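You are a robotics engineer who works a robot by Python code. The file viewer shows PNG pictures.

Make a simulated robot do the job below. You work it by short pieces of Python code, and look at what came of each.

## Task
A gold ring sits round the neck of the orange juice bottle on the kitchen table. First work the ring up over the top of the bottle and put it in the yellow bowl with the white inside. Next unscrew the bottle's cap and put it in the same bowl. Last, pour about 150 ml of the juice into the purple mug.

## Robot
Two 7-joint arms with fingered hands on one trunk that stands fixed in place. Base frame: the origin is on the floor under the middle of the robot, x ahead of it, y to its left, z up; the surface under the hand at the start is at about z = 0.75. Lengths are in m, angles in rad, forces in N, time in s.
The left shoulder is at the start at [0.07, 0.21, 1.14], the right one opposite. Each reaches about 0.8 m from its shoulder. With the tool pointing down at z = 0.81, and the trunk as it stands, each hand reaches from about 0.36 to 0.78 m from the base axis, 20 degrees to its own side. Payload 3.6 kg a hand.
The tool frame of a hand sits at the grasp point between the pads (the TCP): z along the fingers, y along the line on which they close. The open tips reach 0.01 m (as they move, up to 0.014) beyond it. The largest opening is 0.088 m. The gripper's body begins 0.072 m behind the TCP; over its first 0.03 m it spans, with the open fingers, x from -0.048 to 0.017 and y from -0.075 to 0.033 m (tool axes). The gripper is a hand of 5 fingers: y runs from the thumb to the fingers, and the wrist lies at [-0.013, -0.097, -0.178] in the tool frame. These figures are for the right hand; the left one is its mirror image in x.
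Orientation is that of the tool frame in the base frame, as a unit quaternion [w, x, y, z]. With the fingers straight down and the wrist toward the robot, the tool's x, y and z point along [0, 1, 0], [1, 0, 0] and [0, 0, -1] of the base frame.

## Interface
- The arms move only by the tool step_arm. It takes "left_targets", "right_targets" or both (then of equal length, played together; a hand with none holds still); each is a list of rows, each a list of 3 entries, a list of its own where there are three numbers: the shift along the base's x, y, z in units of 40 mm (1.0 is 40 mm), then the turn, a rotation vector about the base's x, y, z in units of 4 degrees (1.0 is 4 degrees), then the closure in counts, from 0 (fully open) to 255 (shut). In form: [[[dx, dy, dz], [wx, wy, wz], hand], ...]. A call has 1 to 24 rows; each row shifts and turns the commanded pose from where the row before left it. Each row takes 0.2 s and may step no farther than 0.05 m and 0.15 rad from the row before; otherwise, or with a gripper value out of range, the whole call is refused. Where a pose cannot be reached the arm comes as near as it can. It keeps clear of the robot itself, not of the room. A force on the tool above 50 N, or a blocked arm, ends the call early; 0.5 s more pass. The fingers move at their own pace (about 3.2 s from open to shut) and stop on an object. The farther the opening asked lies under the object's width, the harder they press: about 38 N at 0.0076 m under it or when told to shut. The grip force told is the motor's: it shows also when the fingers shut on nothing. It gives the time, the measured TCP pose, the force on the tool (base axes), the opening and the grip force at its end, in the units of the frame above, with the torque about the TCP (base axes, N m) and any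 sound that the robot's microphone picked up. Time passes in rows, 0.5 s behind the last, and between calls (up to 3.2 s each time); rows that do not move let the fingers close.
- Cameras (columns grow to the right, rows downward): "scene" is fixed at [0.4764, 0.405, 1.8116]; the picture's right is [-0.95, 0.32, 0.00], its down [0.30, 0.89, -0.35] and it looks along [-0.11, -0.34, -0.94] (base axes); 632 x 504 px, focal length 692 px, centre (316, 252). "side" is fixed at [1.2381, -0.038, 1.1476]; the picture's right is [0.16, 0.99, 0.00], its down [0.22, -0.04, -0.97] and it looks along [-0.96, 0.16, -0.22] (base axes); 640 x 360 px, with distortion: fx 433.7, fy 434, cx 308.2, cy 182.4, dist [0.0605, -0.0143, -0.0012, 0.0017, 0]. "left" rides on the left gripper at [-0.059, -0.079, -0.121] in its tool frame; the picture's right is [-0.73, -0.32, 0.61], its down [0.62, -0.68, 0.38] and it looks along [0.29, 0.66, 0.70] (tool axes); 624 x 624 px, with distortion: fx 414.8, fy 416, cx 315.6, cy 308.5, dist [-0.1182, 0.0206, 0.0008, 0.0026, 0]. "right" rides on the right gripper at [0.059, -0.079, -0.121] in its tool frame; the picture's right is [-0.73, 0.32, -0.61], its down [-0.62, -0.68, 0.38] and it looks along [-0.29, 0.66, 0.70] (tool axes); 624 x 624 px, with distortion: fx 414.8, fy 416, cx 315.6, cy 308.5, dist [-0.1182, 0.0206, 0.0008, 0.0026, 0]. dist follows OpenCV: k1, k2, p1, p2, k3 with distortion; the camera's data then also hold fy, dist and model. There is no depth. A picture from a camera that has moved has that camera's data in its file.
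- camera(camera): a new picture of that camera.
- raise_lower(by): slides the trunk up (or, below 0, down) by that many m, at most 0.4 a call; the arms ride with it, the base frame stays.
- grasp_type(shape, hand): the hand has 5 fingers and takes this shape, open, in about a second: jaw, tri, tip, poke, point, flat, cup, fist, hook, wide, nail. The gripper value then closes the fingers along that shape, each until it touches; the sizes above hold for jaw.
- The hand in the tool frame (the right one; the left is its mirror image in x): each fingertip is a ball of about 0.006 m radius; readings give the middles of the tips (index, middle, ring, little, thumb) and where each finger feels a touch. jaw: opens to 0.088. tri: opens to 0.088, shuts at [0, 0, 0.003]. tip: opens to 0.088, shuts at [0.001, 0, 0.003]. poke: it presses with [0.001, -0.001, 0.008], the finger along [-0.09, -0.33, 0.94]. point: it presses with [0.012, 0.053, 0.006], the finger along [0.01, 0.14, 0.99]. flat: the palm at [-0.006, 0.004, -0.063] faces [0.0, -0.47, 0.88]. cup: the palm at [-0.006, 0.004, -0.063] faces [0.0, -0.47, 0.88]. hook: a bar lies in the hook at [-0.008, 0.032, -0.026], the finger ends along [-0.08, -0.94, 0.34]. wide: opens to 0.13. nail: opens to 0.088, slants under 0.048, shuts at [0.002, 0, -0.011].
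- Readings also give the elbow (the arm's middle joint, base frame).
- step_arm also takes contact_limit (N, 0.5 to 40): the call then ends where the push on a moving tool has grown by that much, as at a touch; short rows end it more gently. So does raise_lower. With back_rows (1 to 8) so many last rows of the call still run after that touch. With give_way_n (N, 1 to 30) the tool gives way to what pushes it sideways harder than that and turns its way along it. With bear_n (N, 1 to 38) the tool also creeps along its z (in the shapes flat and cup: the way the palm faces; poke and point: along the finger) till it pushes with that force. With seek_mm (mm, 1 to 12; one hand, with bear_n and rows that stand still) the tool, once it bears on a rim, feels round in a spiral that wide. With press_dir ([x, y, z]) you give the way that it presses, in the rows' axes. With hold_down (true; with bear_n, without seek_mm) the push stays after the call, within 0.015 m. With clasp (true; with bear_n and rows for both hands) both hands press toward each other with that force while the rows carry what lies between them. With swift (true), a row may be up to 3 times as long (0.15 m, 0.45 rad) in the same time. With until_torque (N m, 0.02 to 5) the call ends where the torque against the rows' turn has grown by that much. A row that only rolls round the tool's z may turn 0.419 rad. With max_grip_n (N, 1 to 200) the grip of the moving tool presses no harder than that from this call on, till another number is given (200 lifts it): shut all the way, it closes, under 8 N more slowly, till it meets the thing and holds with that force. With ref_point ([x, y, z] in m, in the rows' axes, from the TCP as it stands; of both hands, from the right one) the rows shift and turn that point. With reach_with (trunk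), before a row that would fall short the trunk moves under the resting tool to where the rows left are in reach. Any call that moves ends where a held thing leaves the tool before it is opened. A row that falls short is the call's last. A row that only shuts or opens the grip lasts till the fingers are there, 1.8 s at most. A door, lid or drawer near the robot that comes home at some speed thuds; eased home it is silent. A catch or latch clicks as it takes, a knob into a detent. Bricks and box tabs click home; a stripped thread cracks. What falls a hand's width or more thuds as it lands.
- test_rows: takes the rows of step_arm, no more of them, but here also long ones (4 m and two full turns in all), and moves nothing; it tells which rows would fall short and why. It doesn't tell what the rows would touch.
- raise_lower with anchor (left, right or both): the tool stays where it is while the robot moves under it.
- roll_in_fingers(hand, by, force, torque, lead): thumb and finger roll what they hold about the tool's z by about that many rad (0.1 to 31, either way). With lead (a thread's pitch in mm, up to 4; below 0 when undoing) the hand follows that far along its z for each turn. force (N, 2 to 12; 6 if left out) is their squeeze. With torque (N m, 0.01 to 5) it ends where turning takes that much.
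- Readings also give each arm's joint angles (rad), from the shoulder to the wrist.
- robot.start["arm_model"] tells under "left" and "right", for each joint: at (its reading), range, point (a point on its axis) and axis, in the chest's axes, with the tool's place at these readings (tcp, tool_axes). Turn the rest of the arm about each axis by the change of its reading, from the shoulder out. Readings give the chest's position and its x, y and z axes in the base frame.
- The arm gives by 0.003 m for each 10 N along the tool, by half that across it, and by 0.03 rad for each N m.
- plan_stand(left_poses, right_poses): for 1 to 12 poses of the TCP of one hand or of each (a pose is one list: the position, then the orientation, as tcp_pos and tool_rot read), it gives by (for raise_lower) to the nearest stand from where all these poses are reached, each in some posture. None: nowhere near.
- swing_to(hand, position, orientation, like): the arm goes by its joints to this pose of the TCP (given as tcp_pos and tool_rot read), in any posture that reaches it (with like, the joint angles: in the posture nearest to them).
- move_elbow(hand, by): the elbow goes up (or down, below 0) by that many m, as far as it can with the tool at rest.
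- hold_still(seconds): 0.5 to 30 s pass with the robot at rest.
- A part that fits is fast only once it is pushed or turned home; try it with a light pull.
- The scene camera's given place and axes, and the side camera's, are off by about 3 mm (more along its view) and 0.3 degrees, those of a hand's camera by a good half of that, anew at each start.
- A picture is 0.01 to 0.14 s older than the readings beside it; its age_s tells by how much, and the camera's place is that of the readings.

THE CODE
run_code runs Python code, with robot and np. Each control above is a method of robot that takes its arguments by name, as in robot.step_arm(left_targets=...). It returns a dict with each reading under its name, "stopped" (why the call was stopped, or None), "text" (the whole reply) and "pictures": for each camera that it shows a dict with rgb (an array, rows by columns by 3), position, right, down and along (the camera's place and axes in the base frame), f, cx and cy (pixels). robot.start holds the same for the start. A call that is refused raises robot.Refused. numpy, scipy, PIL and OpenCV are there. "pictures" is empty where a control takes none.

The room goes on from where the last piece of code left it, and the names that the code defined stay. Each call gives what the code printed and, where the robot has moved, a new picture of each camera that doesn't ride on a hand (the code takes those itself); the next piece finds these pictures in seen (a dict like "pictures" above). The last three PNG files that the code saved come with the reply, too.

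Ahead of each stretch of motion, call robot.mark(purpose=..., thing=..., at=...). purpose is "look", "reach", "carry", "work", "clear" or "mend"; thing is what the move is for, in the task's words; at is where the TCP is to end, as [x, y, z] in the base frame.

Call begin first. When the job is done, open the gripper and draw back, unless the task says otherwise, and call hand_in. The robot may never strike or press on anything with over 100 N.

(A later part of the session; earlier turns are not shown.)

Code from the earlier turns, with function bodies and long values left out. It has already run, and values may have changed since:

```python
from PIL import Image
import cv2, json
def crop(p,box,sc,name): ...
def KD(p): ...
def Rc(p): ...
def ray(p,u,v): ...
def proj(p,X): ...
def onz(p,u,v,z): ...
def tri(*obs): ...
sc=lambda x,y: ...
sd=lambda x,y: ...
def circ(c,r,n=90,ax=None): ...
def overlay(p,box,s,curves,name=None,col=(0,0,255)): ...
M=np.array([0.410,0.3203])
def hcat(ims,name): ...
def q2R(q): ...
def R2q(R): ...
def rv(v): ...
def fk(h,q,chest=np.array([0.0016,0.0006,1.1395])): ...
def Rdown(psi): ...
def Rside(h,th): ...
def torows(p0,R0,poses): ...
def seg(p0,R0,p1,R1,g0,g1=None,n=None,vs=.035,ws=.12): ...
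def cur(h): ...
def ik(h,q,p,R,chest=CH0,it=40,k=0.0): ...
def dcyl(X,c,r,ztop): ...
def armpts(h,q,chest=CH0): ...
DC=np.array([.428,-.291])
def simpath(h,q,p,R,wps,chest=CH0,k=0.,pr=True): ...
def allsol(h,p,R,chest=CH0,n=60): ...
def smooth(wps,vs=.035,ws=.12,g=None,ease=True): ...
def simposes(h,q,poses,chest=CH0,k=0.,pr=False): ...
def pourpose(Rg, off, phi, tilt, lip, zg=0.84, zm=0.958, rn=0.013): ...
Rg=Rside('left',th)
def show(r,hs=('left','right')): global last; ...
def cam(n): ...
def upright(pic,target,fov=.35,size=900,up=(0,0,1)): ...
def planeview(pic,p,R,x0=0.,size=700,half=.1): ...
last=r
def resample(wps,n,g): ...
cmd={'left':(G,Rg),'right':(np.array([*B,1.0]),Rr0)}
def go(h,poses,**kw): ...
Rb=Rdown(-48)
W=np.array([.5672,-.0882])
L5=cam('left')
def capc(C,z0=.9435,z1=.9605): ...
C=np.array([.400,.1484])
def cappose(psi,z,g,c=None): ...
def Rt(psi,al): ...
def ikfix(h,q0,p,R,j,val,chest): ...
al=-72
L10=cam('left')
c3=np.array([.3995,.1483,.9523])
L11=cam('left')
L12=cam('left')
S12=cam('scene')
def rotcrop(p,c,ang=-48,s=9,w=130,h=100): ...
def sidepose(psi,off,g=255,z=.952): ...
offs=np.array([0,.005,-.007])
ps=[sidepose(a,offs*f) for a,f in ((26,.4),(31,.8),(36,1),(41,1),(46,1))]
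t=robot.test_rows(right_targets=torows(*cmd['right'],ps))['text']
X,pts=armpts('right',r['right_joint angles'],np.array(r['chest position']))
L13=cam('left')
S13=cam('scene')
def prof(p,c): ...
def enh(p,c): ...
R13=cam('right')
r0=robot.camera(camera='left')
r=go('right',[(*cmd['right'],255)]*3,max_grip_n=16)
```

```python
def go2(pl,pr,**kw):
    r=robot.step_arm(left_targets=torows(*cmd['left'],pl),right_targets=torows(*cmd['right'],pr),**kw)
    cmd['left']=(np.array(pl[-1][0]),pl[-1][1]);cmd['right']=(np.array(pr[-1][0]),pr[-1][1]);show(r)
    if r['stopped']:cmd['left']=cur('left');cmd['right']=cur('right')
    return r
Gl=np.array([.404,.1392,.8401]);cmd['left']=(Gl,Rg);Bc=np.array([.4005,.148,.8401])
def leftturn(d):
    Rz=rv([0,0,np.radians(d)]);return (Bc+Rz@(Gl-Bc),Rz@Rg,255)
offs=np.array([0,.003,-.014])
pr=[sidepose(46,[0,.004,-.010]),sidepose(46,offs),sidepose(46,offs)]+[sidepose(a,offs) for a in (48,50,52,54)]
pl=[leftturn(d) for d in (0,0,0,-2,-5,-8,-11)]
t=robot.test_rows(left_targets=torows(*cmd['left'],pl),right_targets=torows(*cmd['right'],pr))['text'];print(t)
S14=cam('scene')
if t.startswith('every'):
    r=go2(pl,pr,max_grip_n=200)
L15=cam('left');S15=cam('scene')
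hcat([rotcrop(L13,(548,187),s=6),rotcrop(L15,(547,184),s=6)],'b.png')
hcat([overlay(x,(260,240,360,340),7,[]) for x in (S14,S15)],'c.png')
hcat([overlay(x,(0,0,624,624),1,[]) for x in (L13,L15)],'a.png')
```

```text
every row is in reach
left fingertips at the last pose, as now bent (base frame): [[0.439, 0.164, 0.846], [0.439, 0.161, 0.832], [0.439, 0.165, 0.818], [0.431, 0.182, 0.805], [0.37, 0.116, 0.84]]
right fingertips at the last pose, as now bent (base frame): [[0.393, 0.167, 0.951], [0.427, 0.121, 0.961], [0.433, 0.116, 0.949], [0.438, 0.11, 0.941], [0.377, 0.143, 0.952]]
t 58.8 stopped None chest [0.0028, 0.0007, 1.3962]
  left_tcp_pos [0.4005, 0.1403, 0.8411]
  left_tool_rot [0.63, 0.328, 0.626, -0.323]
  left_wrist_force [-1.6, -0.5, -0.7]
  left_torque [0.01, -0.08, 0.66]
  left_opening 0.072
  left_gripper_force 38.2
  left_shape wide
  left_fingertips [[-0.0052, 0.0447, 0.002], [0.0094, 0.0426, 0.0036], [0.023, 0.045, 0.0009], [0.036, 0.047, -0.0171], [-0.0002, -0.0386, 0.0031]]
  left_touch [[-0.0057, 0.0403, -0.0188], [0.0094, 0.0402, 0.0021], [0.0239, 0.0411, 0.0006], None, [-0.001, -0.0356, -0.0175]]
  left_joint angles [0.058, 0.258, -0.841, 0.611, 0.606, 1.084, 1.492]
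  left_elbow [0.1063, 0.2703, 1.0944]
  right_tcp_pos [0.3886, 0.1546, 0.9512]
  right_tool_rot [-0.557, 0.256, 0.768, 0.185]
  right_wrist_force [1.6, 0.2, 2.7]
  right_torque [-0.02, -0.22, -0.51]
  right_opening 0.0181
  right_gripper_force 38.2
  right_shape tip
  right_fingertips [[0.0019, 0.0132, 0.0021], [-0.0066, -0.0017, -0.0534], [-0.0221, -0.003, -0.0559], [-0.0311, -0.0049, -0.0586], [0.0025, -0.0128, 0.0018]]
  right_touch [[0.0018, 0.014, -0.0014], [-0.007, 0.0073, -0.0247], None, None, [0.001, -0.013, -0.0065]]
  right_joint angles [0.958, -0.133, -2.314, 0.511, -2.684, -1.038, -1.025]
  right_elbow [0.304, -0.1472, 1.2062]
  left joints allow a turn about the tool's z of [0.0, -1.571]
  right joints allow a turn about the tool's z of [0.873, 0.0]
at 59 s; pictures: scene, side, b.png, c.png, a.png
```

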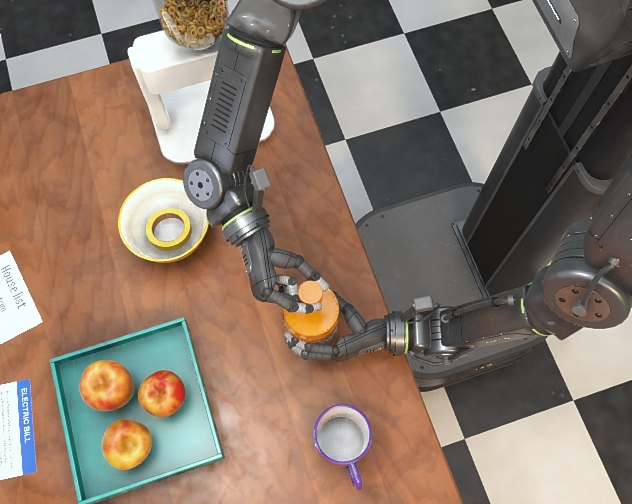

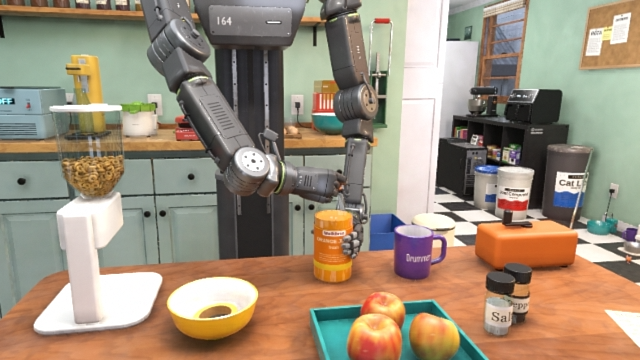

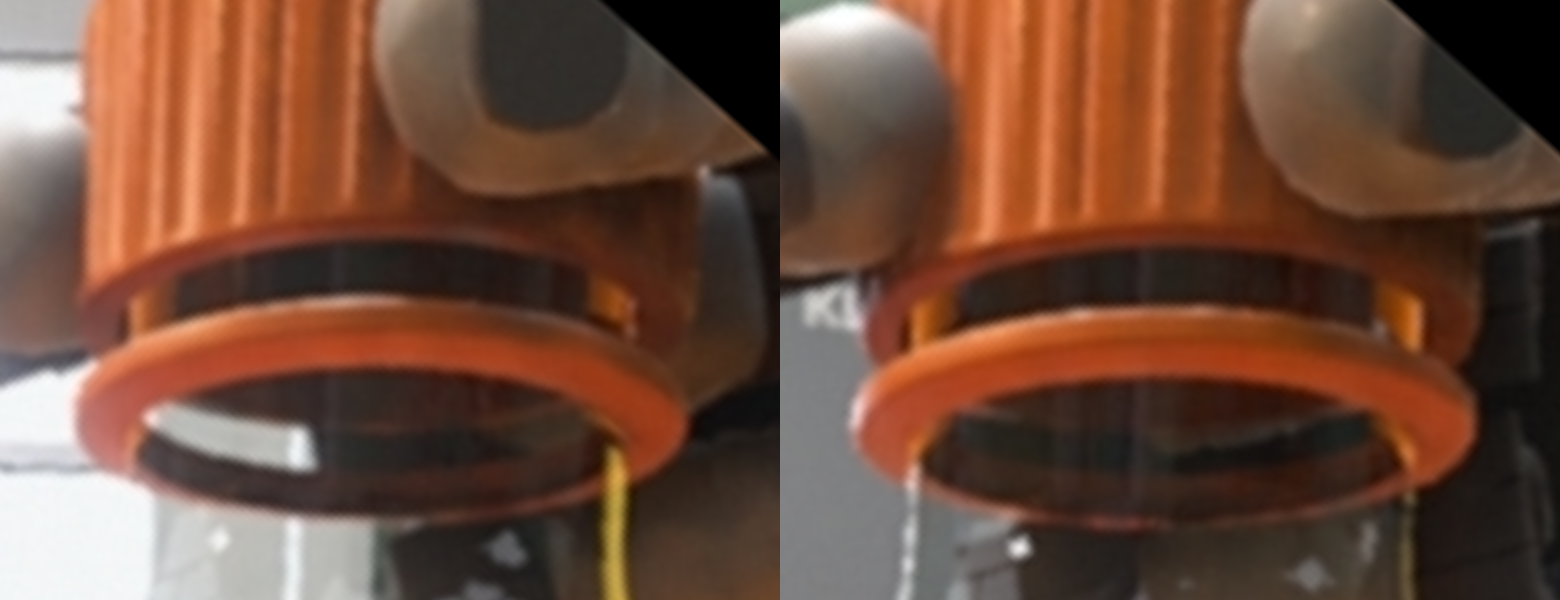

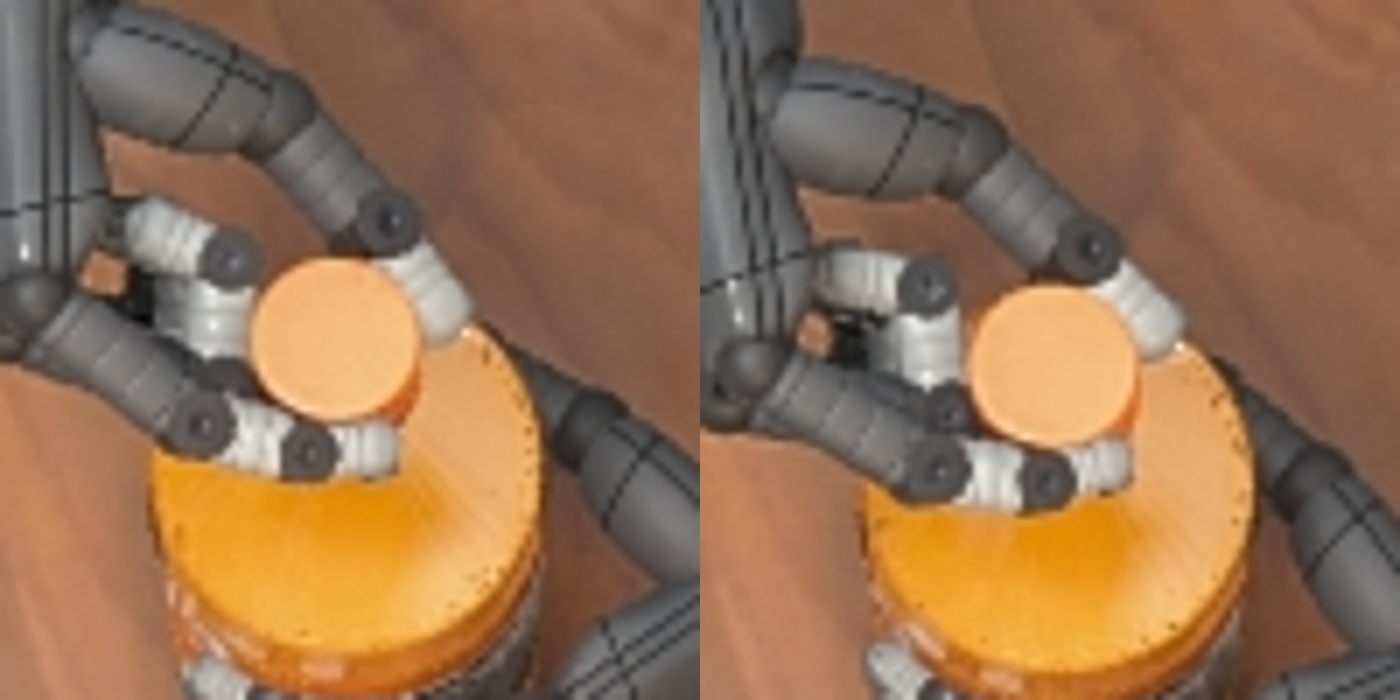

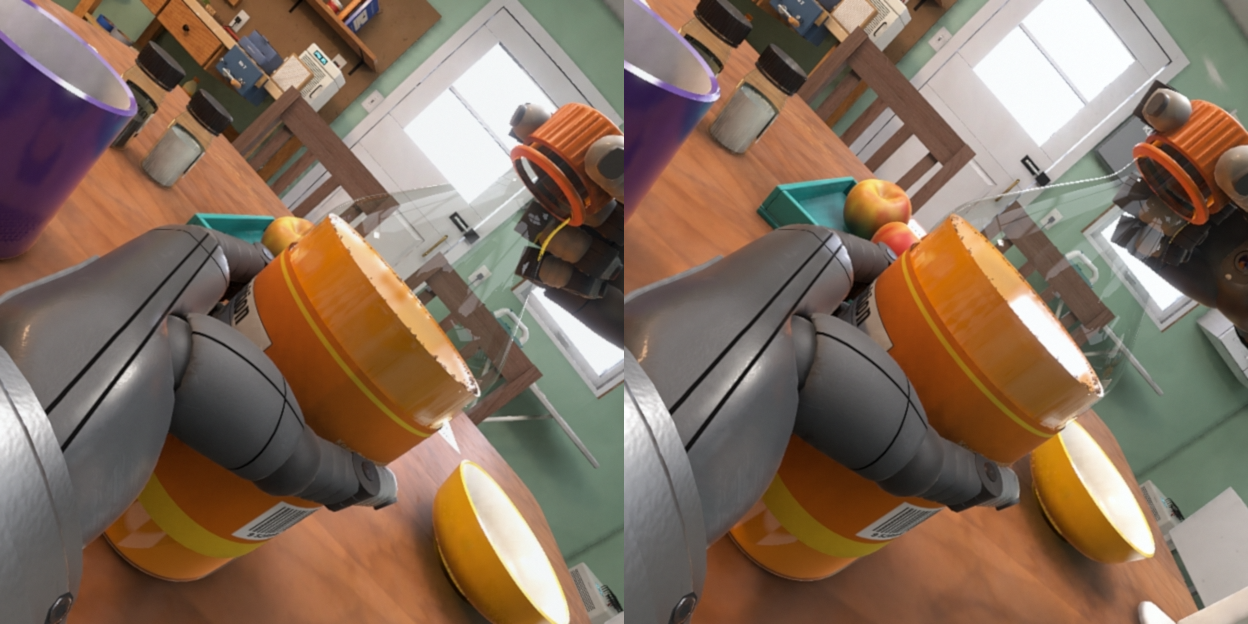

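```python
for n,p,c in (('L10',L10,(547,184)),('L13',L13,(548,187)),('L15',L15,(547,184))):
    print(n,np.array(prof(p,c)).T.tolist())
Image.fromarray(np.vstack([enh(L10,(546,183)),enh(L13,(548,187)),enh(L15,(546.5,183.5))])).save('a.png')
pl=[leftturn(d) for d in (-15,-20,-25,-30,-35,-40)]
print(robot.test_rows(left_targets=torows(*cmd['left'],pl))['text'])
for d in (-11,-20,-25,-30,-35,-40):
    p,R,_=leftturn(d)
    hp=np.array([[.036,.062,-.025],[.036,.033,-.075],[.02,-.01,-.11],[.013,-.03,-.145],[.013,-.05,-.175],[.013,-.065,-.20]])@R.T+p
    print(d,(np.linalg.norm(hp[:,:2]-M,axis=1)-.04).round(3))
```

```text
L10 [[54.7, 55.6, 57.3, 58.9], [126.8, 128.5, 129.0, 130.1]]
L13 [[53.8, 54.1, 55.1, 56.5], [125.2, 126.2, 127.3, 127.9]]
L15 [[56.8, 56.7, 59.5, 59.8], [128.6, 129.0, 130.1, 130.3]]
left hand would fall short: row 5 (row 5: the arm is stretched; short by 0.002 m and 0.087 rad; the last pose is in reach with the trunk moved by -0.1 m; with reach_with the robot looks for a place from which the rows are in reach)
left fingertips at the last pose, as now bent (base frame): [[0.441, 0.143, 0.846], [0.44, 0.141, 0.832], [0.441, 0.144, 0.818], [0.443, 0.162, 0.805], [0.358, 0.135, 0.84]]
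-11 [0.09  0.063 0.083 0.098 0.121 0.141]
-20 [0.098 0.06  0.068 0.076 0.096 0.115]
-25 [0.103 0.06  0.06  0.064 0.082 0.1  ]
-30 [0.108 0.061 0.052 0.052 0.068 0.086]
-35 [0.113 0.062 0.045 0.04  0.053 0.071]
-40 [0.118 0.065 0.039 0.028 0.038 0.055]
at 59 s; pictures: scene, side, a.png
```

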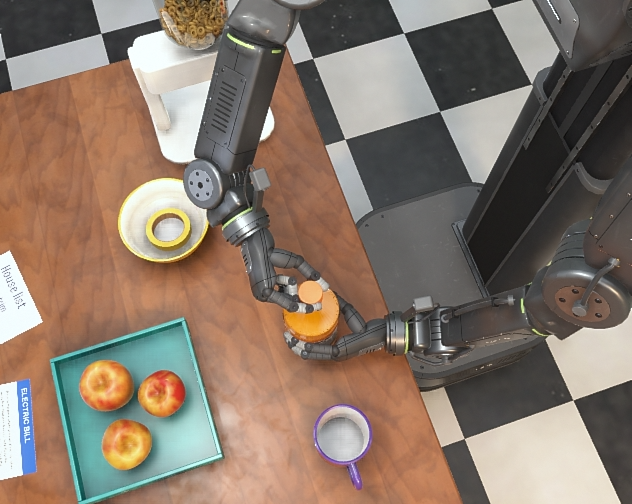

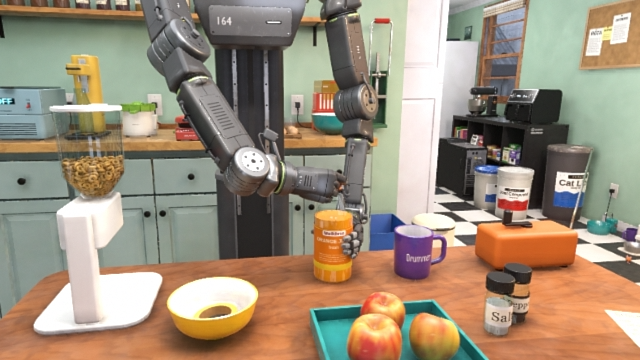

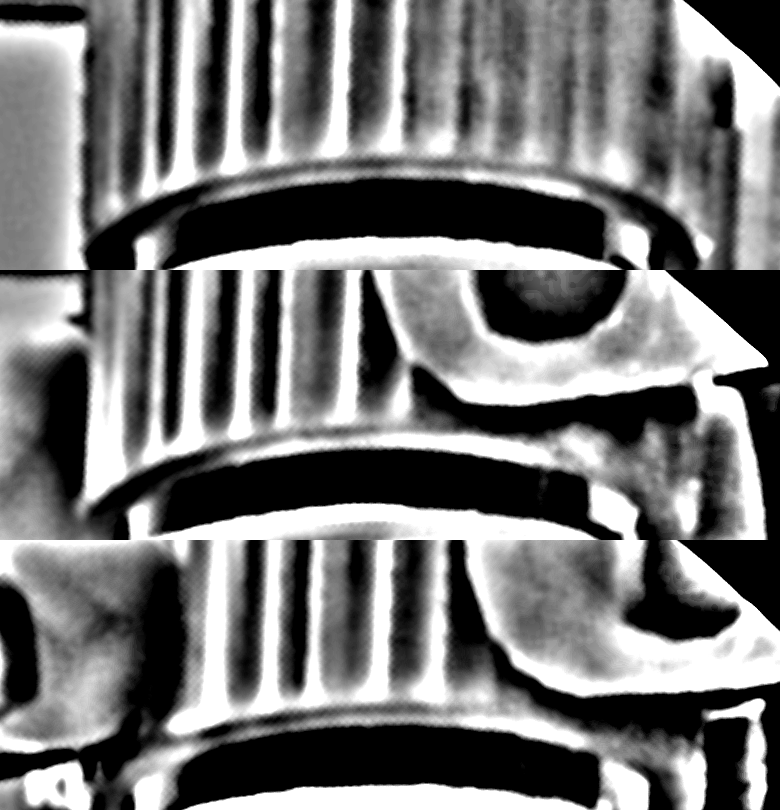

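```python
pl=[leftturn(d) for d in (-14,-18,-22,-26,-30)]
r=go('left',pl);show(r,('right',))
L16=cam('left');S16=cam('scene')
print(np.array(prof(L16,(547,184))).T.tolist())
Image.fromarray(np.vstack([enh(L10,(546,183)),enh(L15,(546.5,183.5)),enh(L16,(546.5,183.5))])).save('a.png')
hcat([overlay(x,(260,240,360,340),7,[]) for x in (S15,S16)],'c.png')
hcat([overlay(x,(0,0,624,624),1,[]) for x in (L15,L16)],'b.png')
```

```text
t 60.5 stopped None chest [0.0036, 0.002, 1.3959]
  left_tcp_pos [0.3979, 0.1415, 0.842]
  left_tool_rot [0.56, 0.433, 0.561, -0.429]
  left_wrist_force [2.0, 2.2, -8.3]
  left_torque [-0.19, 0.01, -0.02]
  left_opening 0.0721
  left_gripper_force 38.1
  left_shape wide
  left_fingertips [[-0.0046, 0.045, 0.0007], [0.0098, 0.0441, 0.0038], [0.0244, 0.0443, 0.0014], [0.036, 0.047, -0.0171], [0.0013, -0.0393, 0.0028]]
  left_touch [[-0.0055, 0.0425, -0.0176], [0.0103, 0.0416, 0.0027], [0.0244, 0.0411, 0.0008], None, [0.0001, -0.0344, -0.019]]
  left_joint angles [0.29, 0.188, -1.138, 0.138, 0.438, 1.342, 1.834]
  left_elbow [0.1686, 0.2414, 1.1054]
  left joints allow a turn about the tool's z of [0.0, 0.0]
t 60.5 stopped None chest [0.0036, 0.002, 1.3959]
  right_tcp_pos [0.3881, 0.1553, 0.9526]
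  right_tool_rot [-0.557, 0.25, 0.771, 0.181]
  right_wrist_force [-0.3, -1.6, 7.6]
  right_torque [-0.1, -0.22, -0.08]
  right_opening 0.0181
  right_gripper_force 38.7
  right_shape tip
  right_fingertips [[0.0019, 0.0132, 0.0021], [-0.0073, -0.0017, -0.0525], [-0.0221, -0.003, -0.0559], [-0.0311, -0.0049, -0.0586], [0.0012, -0.0127, 0.0013]]
  right_touch [[0.0021, 0.0139, -0.0011], [-0.0072, 0.0103, -0.0242], None, None, [0.0012, -0.0123, -0.0048]]
  right_joint angles [0.96, -0.14, -2.32, 0.503, -2.693, -1.051, -1.019]
  right_elbow [0.3017, -0.1483, 1.2048]
[[64.0, 66.6, 68.6, 68.8], [136.3, 137.0, 138.1, 138.7]]
at 60 s; pictures: scene, side, a.png, c.png, b.png
```

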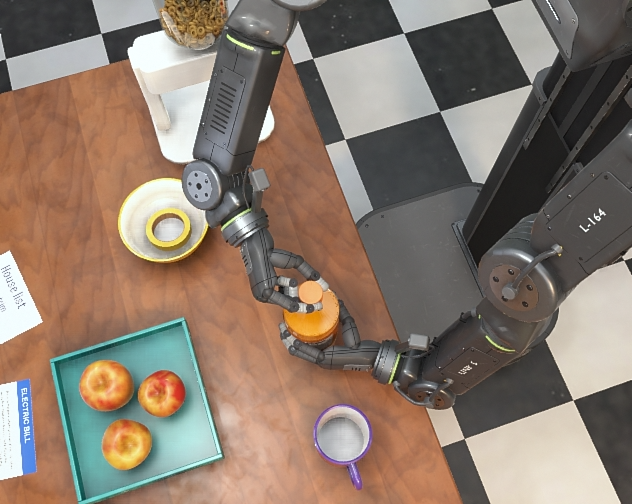

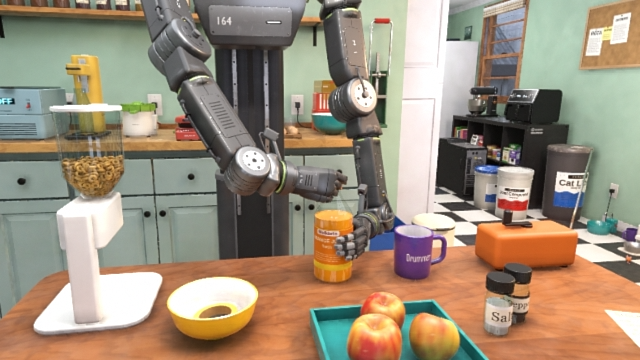

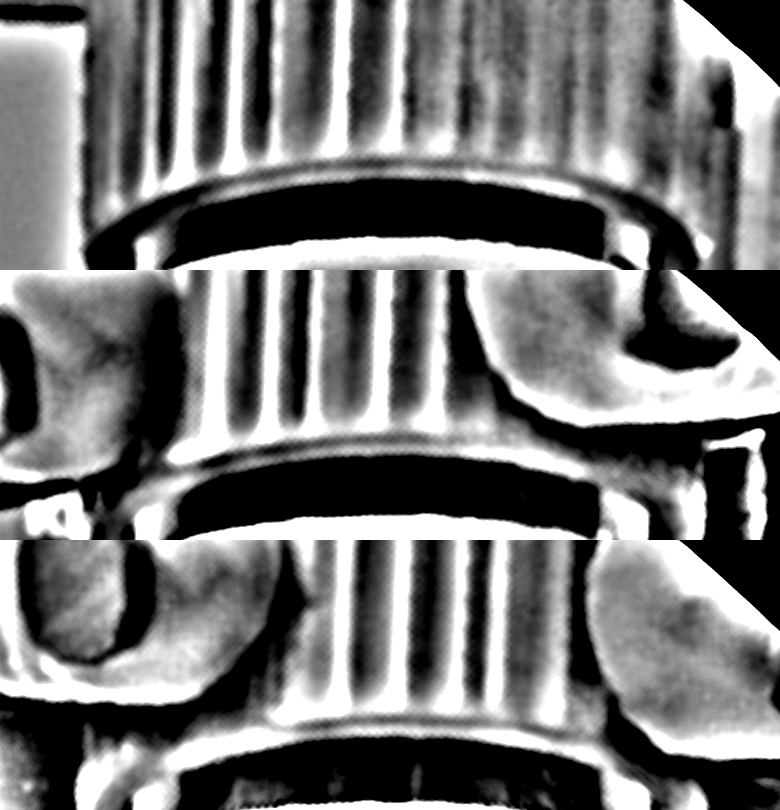

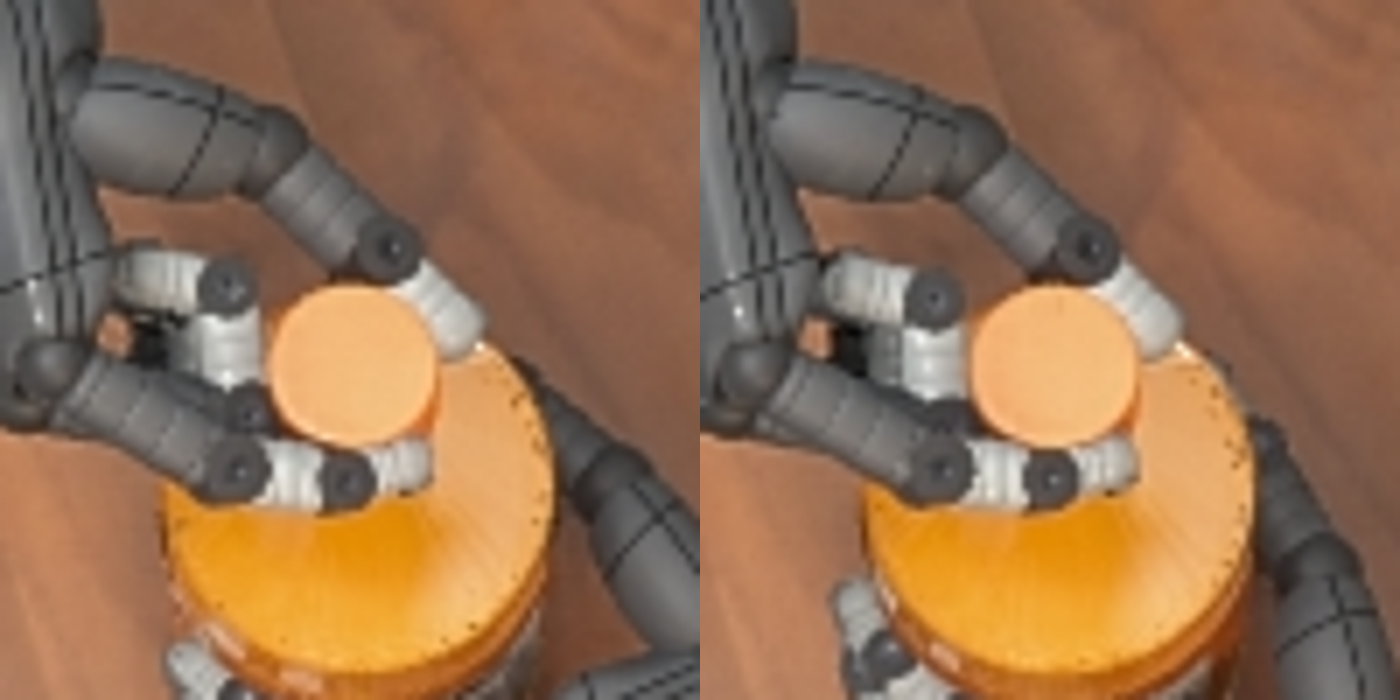

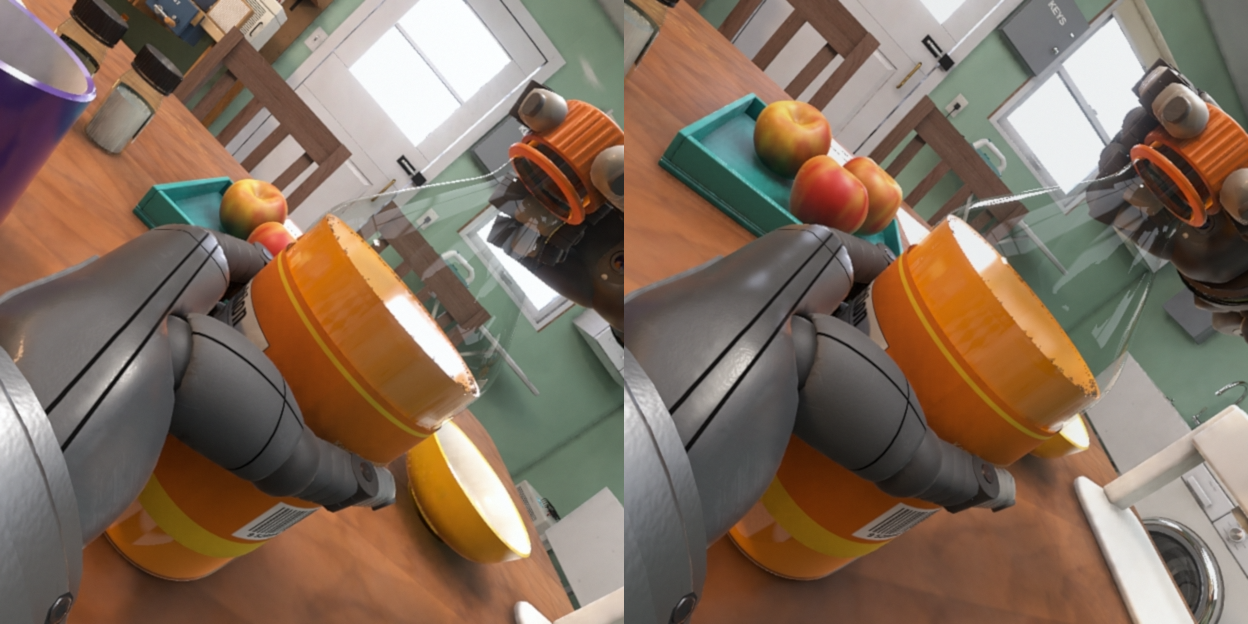

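```python
CH=np.array(last['chest position'])
def trans(pe):
    ps=[(*cmd['right'],110)]
    ps+=[sidepose(53,[0,.001,-.007],110),sidepose(52,[0,0,0],110,z=.953)]
    n=11
    for k in range(1,n+1):
        f=k/n;R=Rt(52+(pe-52)*f,al*(1-f));ps.append((np.array([.4,.1485,.953+.004*f+.004*np.sin(np.pi*f)]),R,110))
    return ps
for pe in (30,50,70,90):
    ps=trans(pe)
    print(pe,robot.test_rows(right_targets=torows(*cmd['right'],ps+[(np.array([.4,.1485,1.0]),Rdown(pe),110),([*W,.95],Rb,110),([*W,.86],Rb,110)]))['text'].split('\n')[0])
    _=simposes('right',last['right_joint angles'],ps,CH,pr=2)
```

```text
30 every row is in reach
0 [0.387 0.154 0.952] q [ 0.95 -0.14 -2.32  0.48 -2.69 -1.06 -1.01] e 0.000 elb [ 0.304 -0.144  1.205] wr [ 0.47  -0.026  0.995] disp 0.127
2 [0.4   0.148 0.953] q [ 0.95 -0.14 -2.31  0.46 -2.68 -1.07 -1.  ] e 0.000 elb [ 0.304 -0.147  1.204] wr [ 0.476 -0.035  0.996] disp 0.122
4 [0.4   0.148 0.956] q [ 1.13  0.03 -2.27  0.99 -2.66 -0.59 -1.21] e 0.000 elb [ 0.342 -0.198  1.249] wr [ 0.453 -0.03   1.037] disp 0.112
6 [0.4   0.148 0.958] q [ 1.2   0.11 -2.2   1.27 -2.65 -0.19 -1.35] e 0.000 elb [ 0.352 -0.221  1.27 ] wr [ 0.425 -0.017  1.073] disp 0.122
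8 [0.4   0.148 0.959] q [ 1.21  0.14 -2.11  1.45 -2.69  0.2  -1.42] e 0.000 elb [ 0.354 -0.228  1.274] wr [0.394 0.004 1.102] disp 0.134
10 [0.4   0.148 0.959] q [ 1.23  0.09 -2.1   1.55 -2.74  0.56 -1.42] e 0.000 elb [ 0.356 -0.213  1.279] wr [0.364 0.034 1.122] disp 0.156
12 [0.4   0.148 0.958] q [ 1.26 -0.02 -2.13  1.56 -2.71  0.86 -1.42] e 0.000 elb [ 0.358 -0.178  1.288] wr [0.335 0.069 1.133] disp 0.187
13 [0.4   0.148 0.957] q [ 1.27 -0.09 -2.15  1.54 -2.67  0.99 -1.43] e 0.000 elb [ 0.356 -0.157  1.29 ] wr [0.322 0.089 1.135] disp 0.203
50 every row is in reach
0 [0.387 0.154 0.952] q [ 0.95 -0.14 -2.32  0.48 -2.69 -1.06 -1.01] e 0.000 elb [ 0.304 -0.144  1.205] wr [ 0.47  -0.026  0.995] disp 0.127
2 [0.4   0.148 0.953] q [ 0.95 -0.14 -2.31  0.46 -2.68 -1.07 -1.  ] e 0.000 elb [ 0.304 -0.147  1.204] wr [ 0.476 -0.035  0.996] disp 0.122
4 [0.4   0.148 0.956] q [ 1.14 -0.01 -2.31  0.9  -2.69 -0.68 -1.16] e 0.000 elb [ 0.341 -0.185  1.25 ] wr [ 0.464 -0.026  1.037] disp 0.120
6 [0.4   0.148 0.958] q [ 1.25  0.03 -2.31  1.16 -2.71 -0.36 -1.25] e 0.000 elb [ 0.357 -0.197  1.282] wr [ 0.446 -0.012  1.073] disp 0.139
8 [0.4   0.148 0.959] q [ 1.34  0.03 -2.31  1.33 -2.74 -0.06 -1.31] e 0.000 elb [ 0.365 -0.196  1.306] wr [0.422 0.006 1.102] disp 0.164
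10 [0.4   0.148 0.959] q [ 1.41 -0.03 -2.34  1.45 -2.75  0.22 -1.33] e 0.000 elb [ 0.37  -0.18   1.326] wr [0.394 0.028 1.122] disp 0.194
12 [0.4   0.148 0.958] q [ 1.47 -0.13 -2.39  1.52 -2.73  0.48 -1.34] e 0.000 elb [ 0.369 -0.15   1.344] wr [0.363 0.053 1.133] disp 0.228
13 [0.4   0.148 0.957] q [ 1.49 -0.2  -2.41  1.54 -2.7   0.59 -1.35] e 0.000 elb [ 0.365 -0.131  1.351] wr [0.347 0.066 1.135] disp 0.246
70 every row is in reach
0 [0.387 0.154 0.952] q [ 0.95 -0.14 -2.32  0.48 -2.69 -1.06 -1.01] e 0.000 elb [ 0.304 -0.144  1.205] wr [ 0.47  -0.026  0.995] disp 0.127
2 [0.4   0.148 0.953] q [ 0.95 -0.14 -2.31  0.46 -2.68 -1.07 -1.  ] e 0.000 elb [ 0.304 -0.147  1.204] wr [ 0.476 -0.035  0.996] disp 0.122
4 [0.4   0.148 0.956] q [ 1.13 -0.06 -2.34  0.81 -2.73 -0.78 -1.12] e 0.000 elb [ 0.339 -0.171  1.248] wr [ 0.475 -0.022  1.037] disp 0.128
6 [0.4   0.148 0.958] q [ 1.27 -0.05 -2.38  1.03 -2.77 -0.53 -1.18] e 0.000 elb [ 0.356 -0.175  1.285] wr [ 0.466 -0.005  1.073] disp 0.153
8 [0.4   0.148 0.959] q [ 1.37 -0.07 -2.42  1.19 -2.82 -0.31 -1.23] e 0.000 elb [ 0.366 -0.169  1.316] wr [0.448 0.013 1.102] disp 0.183
10 [0.4   0.148 0.959] q [ 1.46 -0.12 -2.45  1.33 -2.86 -0.08 -1.28] e 0.000 elb [ 0.369 -0.155  1.342] wr [0.424 0.03  1.122] disp 0.212
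12 [0.4   0.148 0.958] q [ 1.53 -0.18 -2.49  1.43 -2.86  0.15 -1.36] e 0.000 elb [ 0.368 -0.136  1.36 ] wr [0.395 0.046 1.133] disp 0.237
13 [0.4   0.148 0.957] q [ 1.54 -0.21 -2.5   1.48 -2.86  0.27 -1.41] e 0.000 elb [ 0.366 -0.127  1.365] wr [0.379 0.053 1.135] disp 0.247
90 every row is in reach
0 [0.387 0.154 0.952] q [ 0.95 -0.14 -2.32  0.48 -2.69 -1.06 -1.01] e 0.000 elb [ 0.304 -0.144  1.205] wr [ 0.47  -0.026  0.995] disp 0.127
2 [0.4   0.148 0.953] q [ 0.95 -0.14 -2.31  0.46 -2.68 -1.07 -1.  ] e 0.000 elb [ 0.304 -0.147  1.204] wr [ 0.476 -0.035  0.996] disp 0.122
4 [0.4   0.148 0.956] q [ 1.11 -0.11 -2.38  0.7  -2.76 -0.88 -1.08] e 0.000 elb [ 0.334 -0.156  1.244] wr [ 0.486 -0.016  1.037] disp 0.136
6 [0.4   0.148 0.958] q [ 1.25 -0.12 -2.43  0.87 -2.84 -0.71 -1.14] e 0.000 elb [ 0.351 -0.153  1.28 ] wr [0.485 0.004 1.073] disp 0.166
8 [0.4   0.148 0.959] q [ 1.37 -0.16 -2.5   1.02 -2.86 -0.55 -1.24] e 0.000 elb [ 0.36  -0.143  1.314] wr [0.473 0.024 1.102] disp 0.199
10 [0.4   0.148 0.959] q [ 1.47 -0.21 -2.54  1.16 -2.86 -0.37 -1.38] e 0.000 elb [ 0.364 -0.13   1.343] wr [0.453 0.04  1.122] disp 0.227
12 [0.4   0.148 0.958] q [ 1.53 -0.23 -2.55  1.29 -2.86 -0.17 -1.56] e 0.000 elb [ 0.365 -0.124  1.36 ] wr [0.427 0.05  1.133] disp 0.243
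13 [0.4   0.148 0.957] q [ 1.54 -0.23 -2.53  1.35 -2.86 -0.06 -1.68] e 0.000 elb [ 0.365 -0.125  1.364] wr [0.413 0.052 1.135] disp 0.246
at 60 s; pictures: scene, side
```

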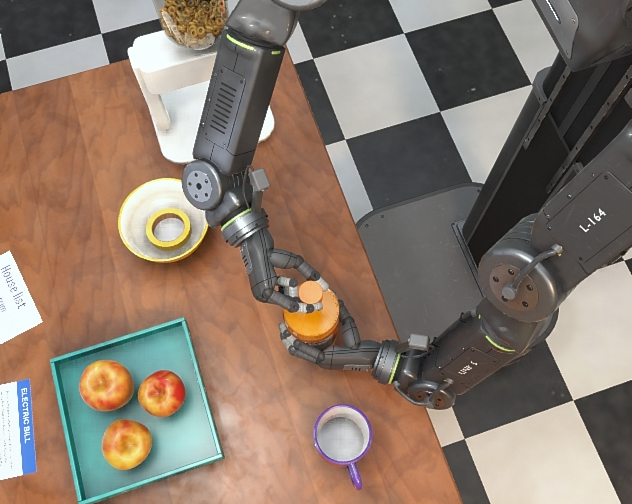

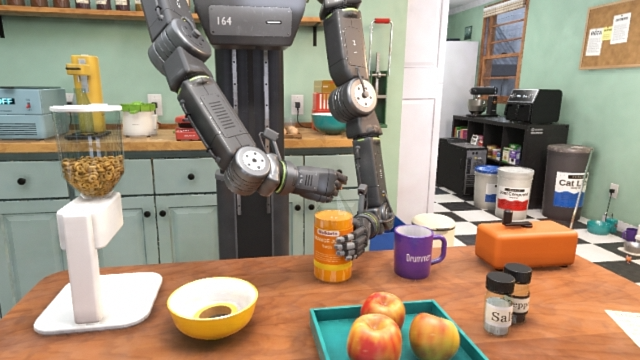

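```python
pr=trans(30)
robot.mark(purpose='reach',thing="bottle's cap",at=[.4,.1485,.957])
r=go('right',pr[:1])
pr=pr[1:]
dl=[-30,-29,-27,-24,-21,-18,-15,-12,-9,-6,-3,-1,0]
pl=[leftturn(d) for d in dl]
t=robot.test_rows(left_targets=torows(*cmd['left'],pl),right_targets=torows(*cmd['right'],pr))['text'];print(t)
if t.startswith('every') and r['right_opening']>.042:
    r=go2(pl,pr)
L17=cam('left');R17=cam('right')
p,R=cur('right');tips=[np.array(r['right_fingertips'])[[0,4]]@R.T+p]
overlay(R17,(150,230,450,580),3.5,capc(C)+tips,'a.png');overlay(L17,(424,20,624,290),4,capc(C)+tips,'b.png')
hcat([overlay(cam('scene'),(260,240,360,340),7,capc(C)),overlay(cam('side'),(290,145,370,225),9,capc(C))],'c.png')
```

```text
t 62.3 stopped None chest [0.0039, 0.0022, 1.3955]
  right_tcp_pos [0.3896, 0.1528, 0.951]
  right_tool_rot [-0.559, 0.25, 0.77, 0.181]
  right_wrist_force [2.0, -4.3, 1.2]
  right_mean force [1.7, -2.03, 2.73]
  right_torque [-0.02, -0.04, -0.09]
  right_opening 0.0491
  right_gripper_force 0.1
  right_shape tip
  right_fingertips [[0.0, 0.0306, 0.0025], [-0.0078, -0.0011, -0.0355], [-0.0209, -0.0066, -0.047], [-0.0295, -0.0082, -0.0513], [-0.0002, -0.031, 0.0024]]
  right_touch [None, [-0.0064, 0.0077, -0.0183], None, None, None]
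  right_joint angles [0.958, -0.138, -2.321, 0.497, -2.691, -1.056, -1.016]
  right_elbow [0.3017, -0.1483, 1.2048]
  right joints allow a turn about the tool's z of [0.873, 0.0]
every row is in reach
left fingertips at the last pose, as now bent (base frame): [[0.435, 0.172, 0.845], [0.437, 0.169, 0.832], [0.435, 0.172, 0.818], [0.425, 0.187, 0.805], [0.377, 0.111, 0.839]]
right fingertips at the last pose, as now bent (base frame): [[0.427, 0.163, 0.954], [0.402, 0.14, 0.993], [0.405, 0.126, 1.004], [0.409, 0.118, 1.009], [0.372, 0.132, 0.955]]
t 65.5 stopped None chest [0.0023, -0.0004, 1.3947]
  left_tcp_pos [0.4036, 0.1416, 0.8406]
  left_tool_rot [0.655, 0.272, 0.652, -0.269]
  left_wrist_force [0.1, -0.2, -2.4]
  left_torque [0.03, -0.1, -0.04]
  left_opening 0.0721
  left_gripper_force 37.3
  left_shape wide
  left_fingertips [[-0.0046, 0.0454, 0.0021], [0.0084, 0.0438, 0.0042], [0.0231, 0.0445, 0.0005], [0.036, 0.047, -0.0171], [0.0007, -0.0387, 0.0033]]
  left_touch [[-0.006, 0.0419, -0.0177], [0.009, 0.0418, 0.003], [0.0225, 0.0405, 0.0006], None, [-0.0003, -0.0349, -0.018]]
  left_joint angles [-0.003, 0.202, -0.738, 0.674, 0.703, 1.066, 1.353]
  left_elbow [0.089, 0.2523, 1.0919]
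  right_tcp_pos [0.4006, 0.1477, 0.9574]
  right_tool_rot [0.001, 0.501, 0.865, 0.0]
  right_wrist_force [0.9, 0.2, 0.7]
  right_torque [0.03, -0.01, -0.01]
  right_opening 0.0491
  right_gripper_force 0.1
  right_shape tip
  right_fingertips [[0.0, 0.0306, 0.0025], [-0.0075, -0.0032, -0.0394], [-0.021, -0.005, -0.0456], [-0.0295, -0.0082, -0.0513], [-0.0002, -0.031, 0.0024]]
  right_joint angles [1.136, -0.019, -1.988, 1.55, -2.74, 1.072, -1.599]
  right_elbow [0.3437, -0.1792, 1.2559]
  left joints allow a turn about the tool's z of [0.175, -1.396]
  right joints allow a turn about the tool's z of [0.873, -1.047]
at 65 s; pictures: scene, side, a.png, b.png, c.png
```

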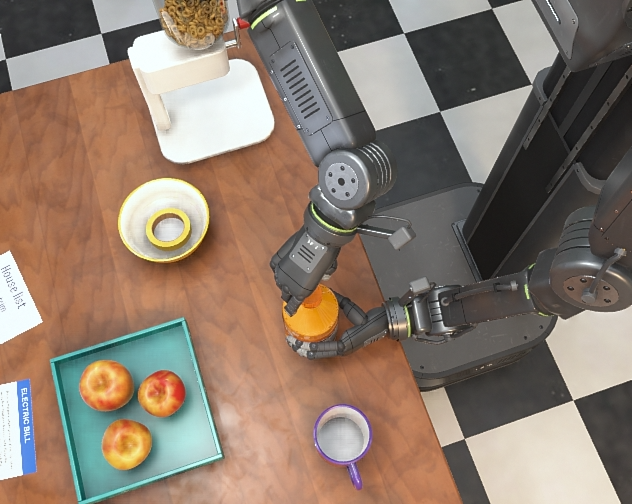

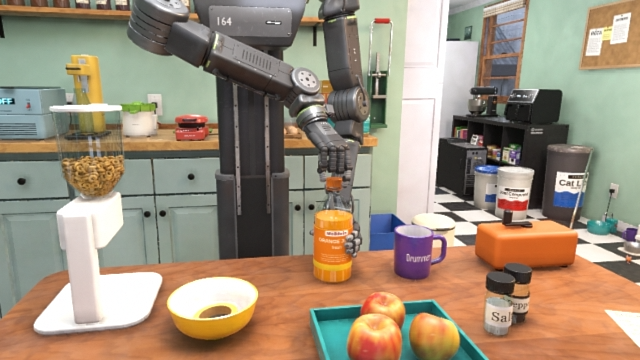

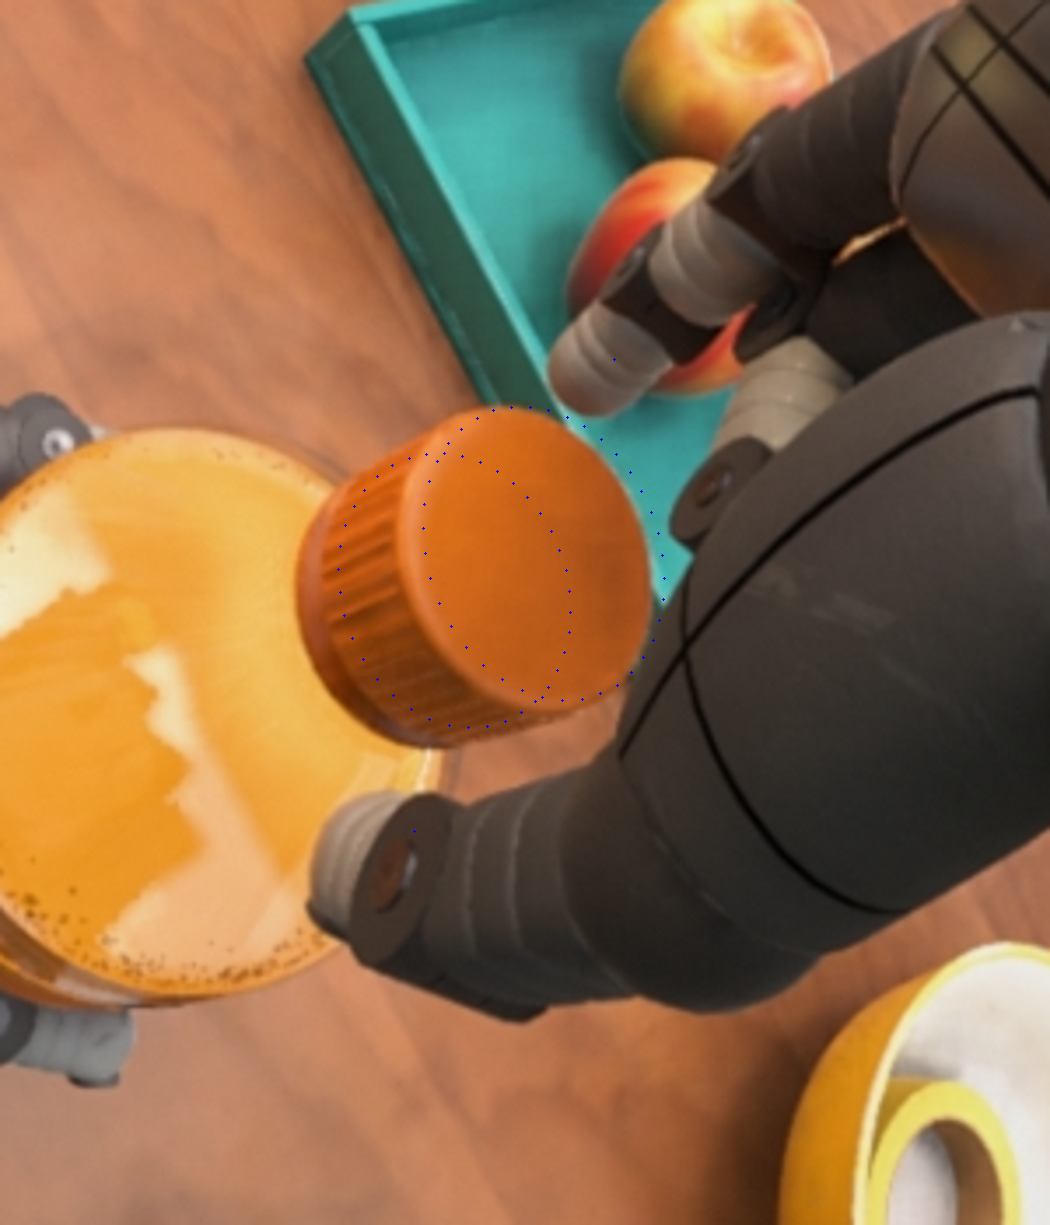

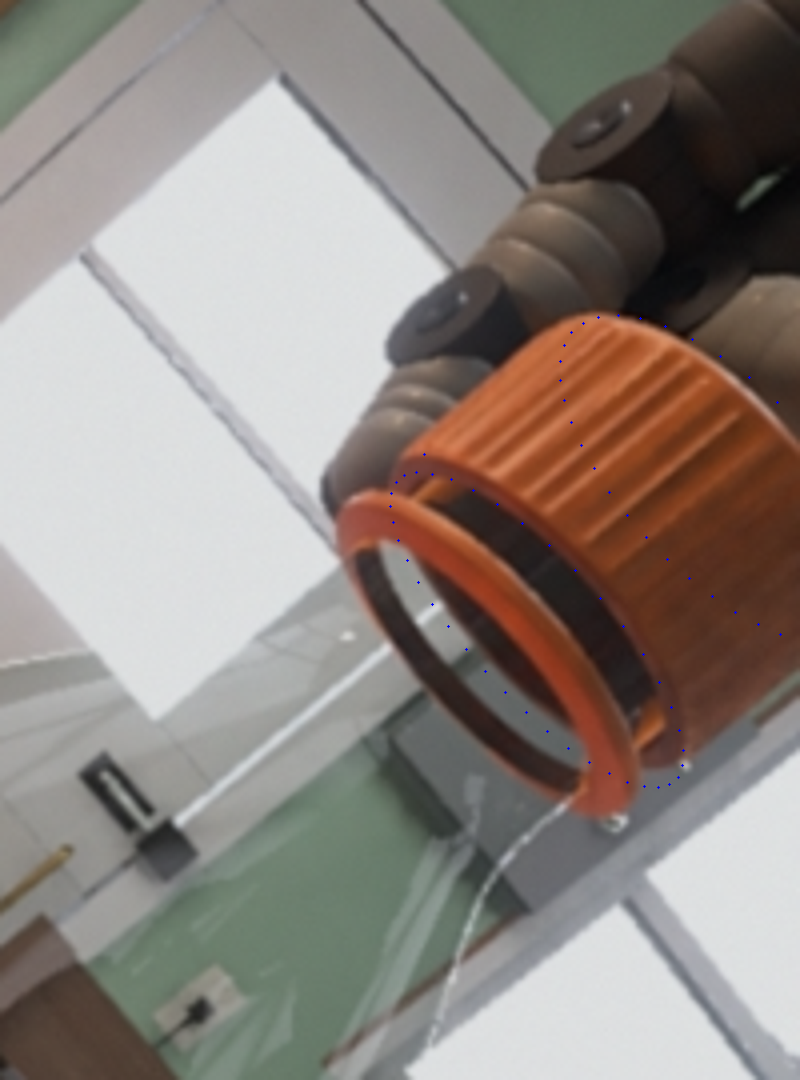

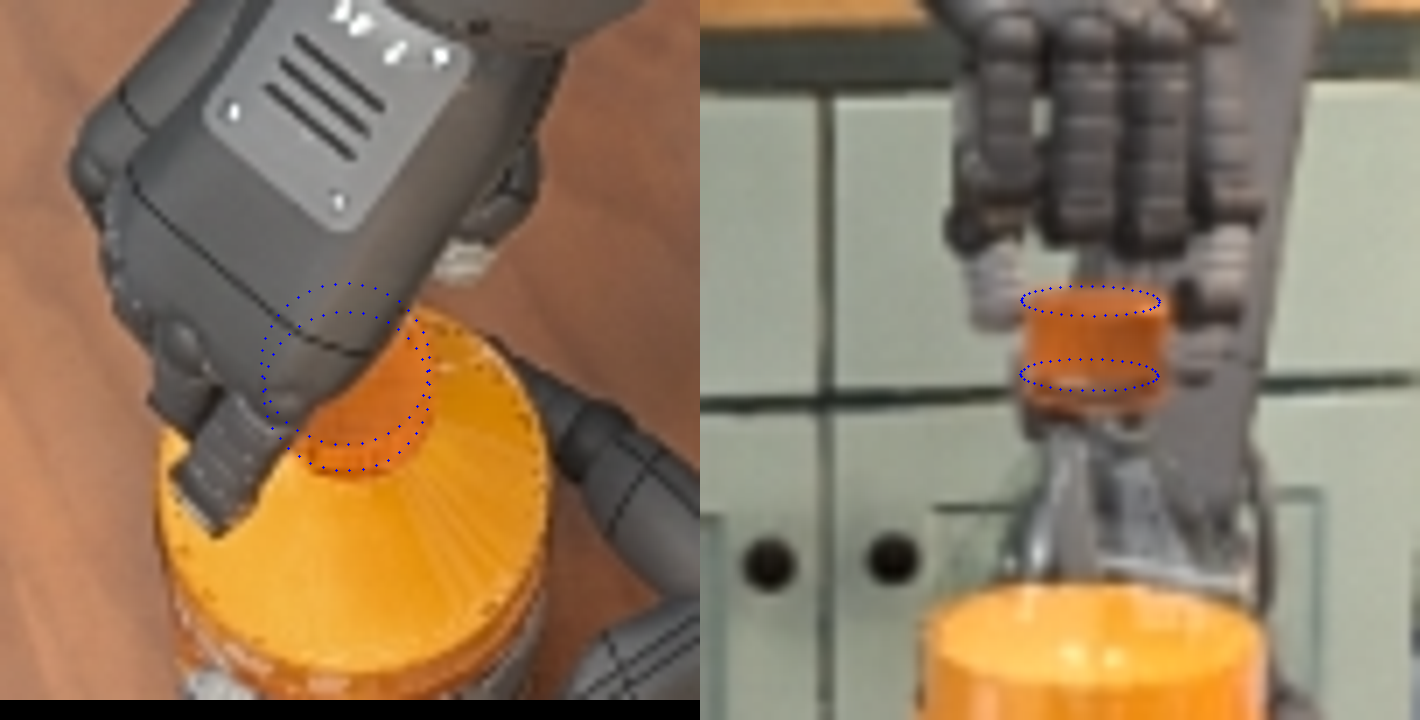

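```python
R30=Rdown(30);cmd['right']=(cur('right')[0],R30)
r=go('right',[(np.array([.400,.149,.9565]),R30,145)])
robot.mark(purpose='work',thing="bottle's cap",at=[.4,.149,.96])
r=robot.roll_in_fingers(hand='right',by=-2.0,force=8,lead=-4);show(r,('right',))
L18=cam('left');R18=cam('right')
hcat([rotcrop(L17,(547,184),s=6),rotcrop(L18,(547,184),s=6)],'b.png');overlay(R18,(150,230,450,580),2.5,[],'a.png')
```

```text
t 66.2 stopped None chest [0.0023, -0.0005, 1.3947]
  right_tcp_pos [0.3983, 0.1478, 0.956]
  right_tool_rot [0.001, 0.501, 0.865, 0.0]
  right_wrist_force [0.6, 0.5, -0.4]
  right_torque [0.0, 0.03, 0.02]
  right_opening 0.035
  right_gripper_force 0.1
  right_shape tip
  right_fingertips [[-0.0004, 0.0222, 0.0023], [-0.0067, -0.003, -0.0397], [-0.0209, -0.0061, -0.0464], [-0.0295, -0.0082, -0.0513], [0.0005, -0.0222, 0.0017]]
  right_joint angles [1.133, -0.023, -1.99, 1.55, -2.742, 1.072, -1.597]
  right_elbow [0.3422, -0.1754, 1.2536]
  right joints allow a turn about the tool's z of [0.873, -1.047]
t 87.2 stopped None chest [0.0036, 0.0007, 1.3952]
  right_tcp_pos [0.3983, 0.1499, 0.959]
  right_tool_rot [0.002, 0.542, 0.84, -0.005]
  right_wrist_force [-0.3, 0.3, 0.3]
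  right_mean force [0.23, 0.07, -0.65]
  right_torque [0.01, 0.01, -0.01]
  right_opening 0.0376
  right_gripper_force 0.1
  right_shape tip
  right_fingertips [[0.0002, 0.0254, 0.0043], [-0.0067, -0.003, -0.0397], [-0.0204, -0.0052, -0.0482], [-0.0307, -0.0054, -0.0529], [-0.0001, -0.0259, 0.0017]]
  right_joint angles [1.075, -0.028, -1.922, 1.541, -2.765, 1.18, -1.587]
  right_elbow [0.3349, -0.1744, 1.2405]
  fingers rolled -2.007
  strokes 3
at 87 s; pictures: scene, side, b.png, a.png
```

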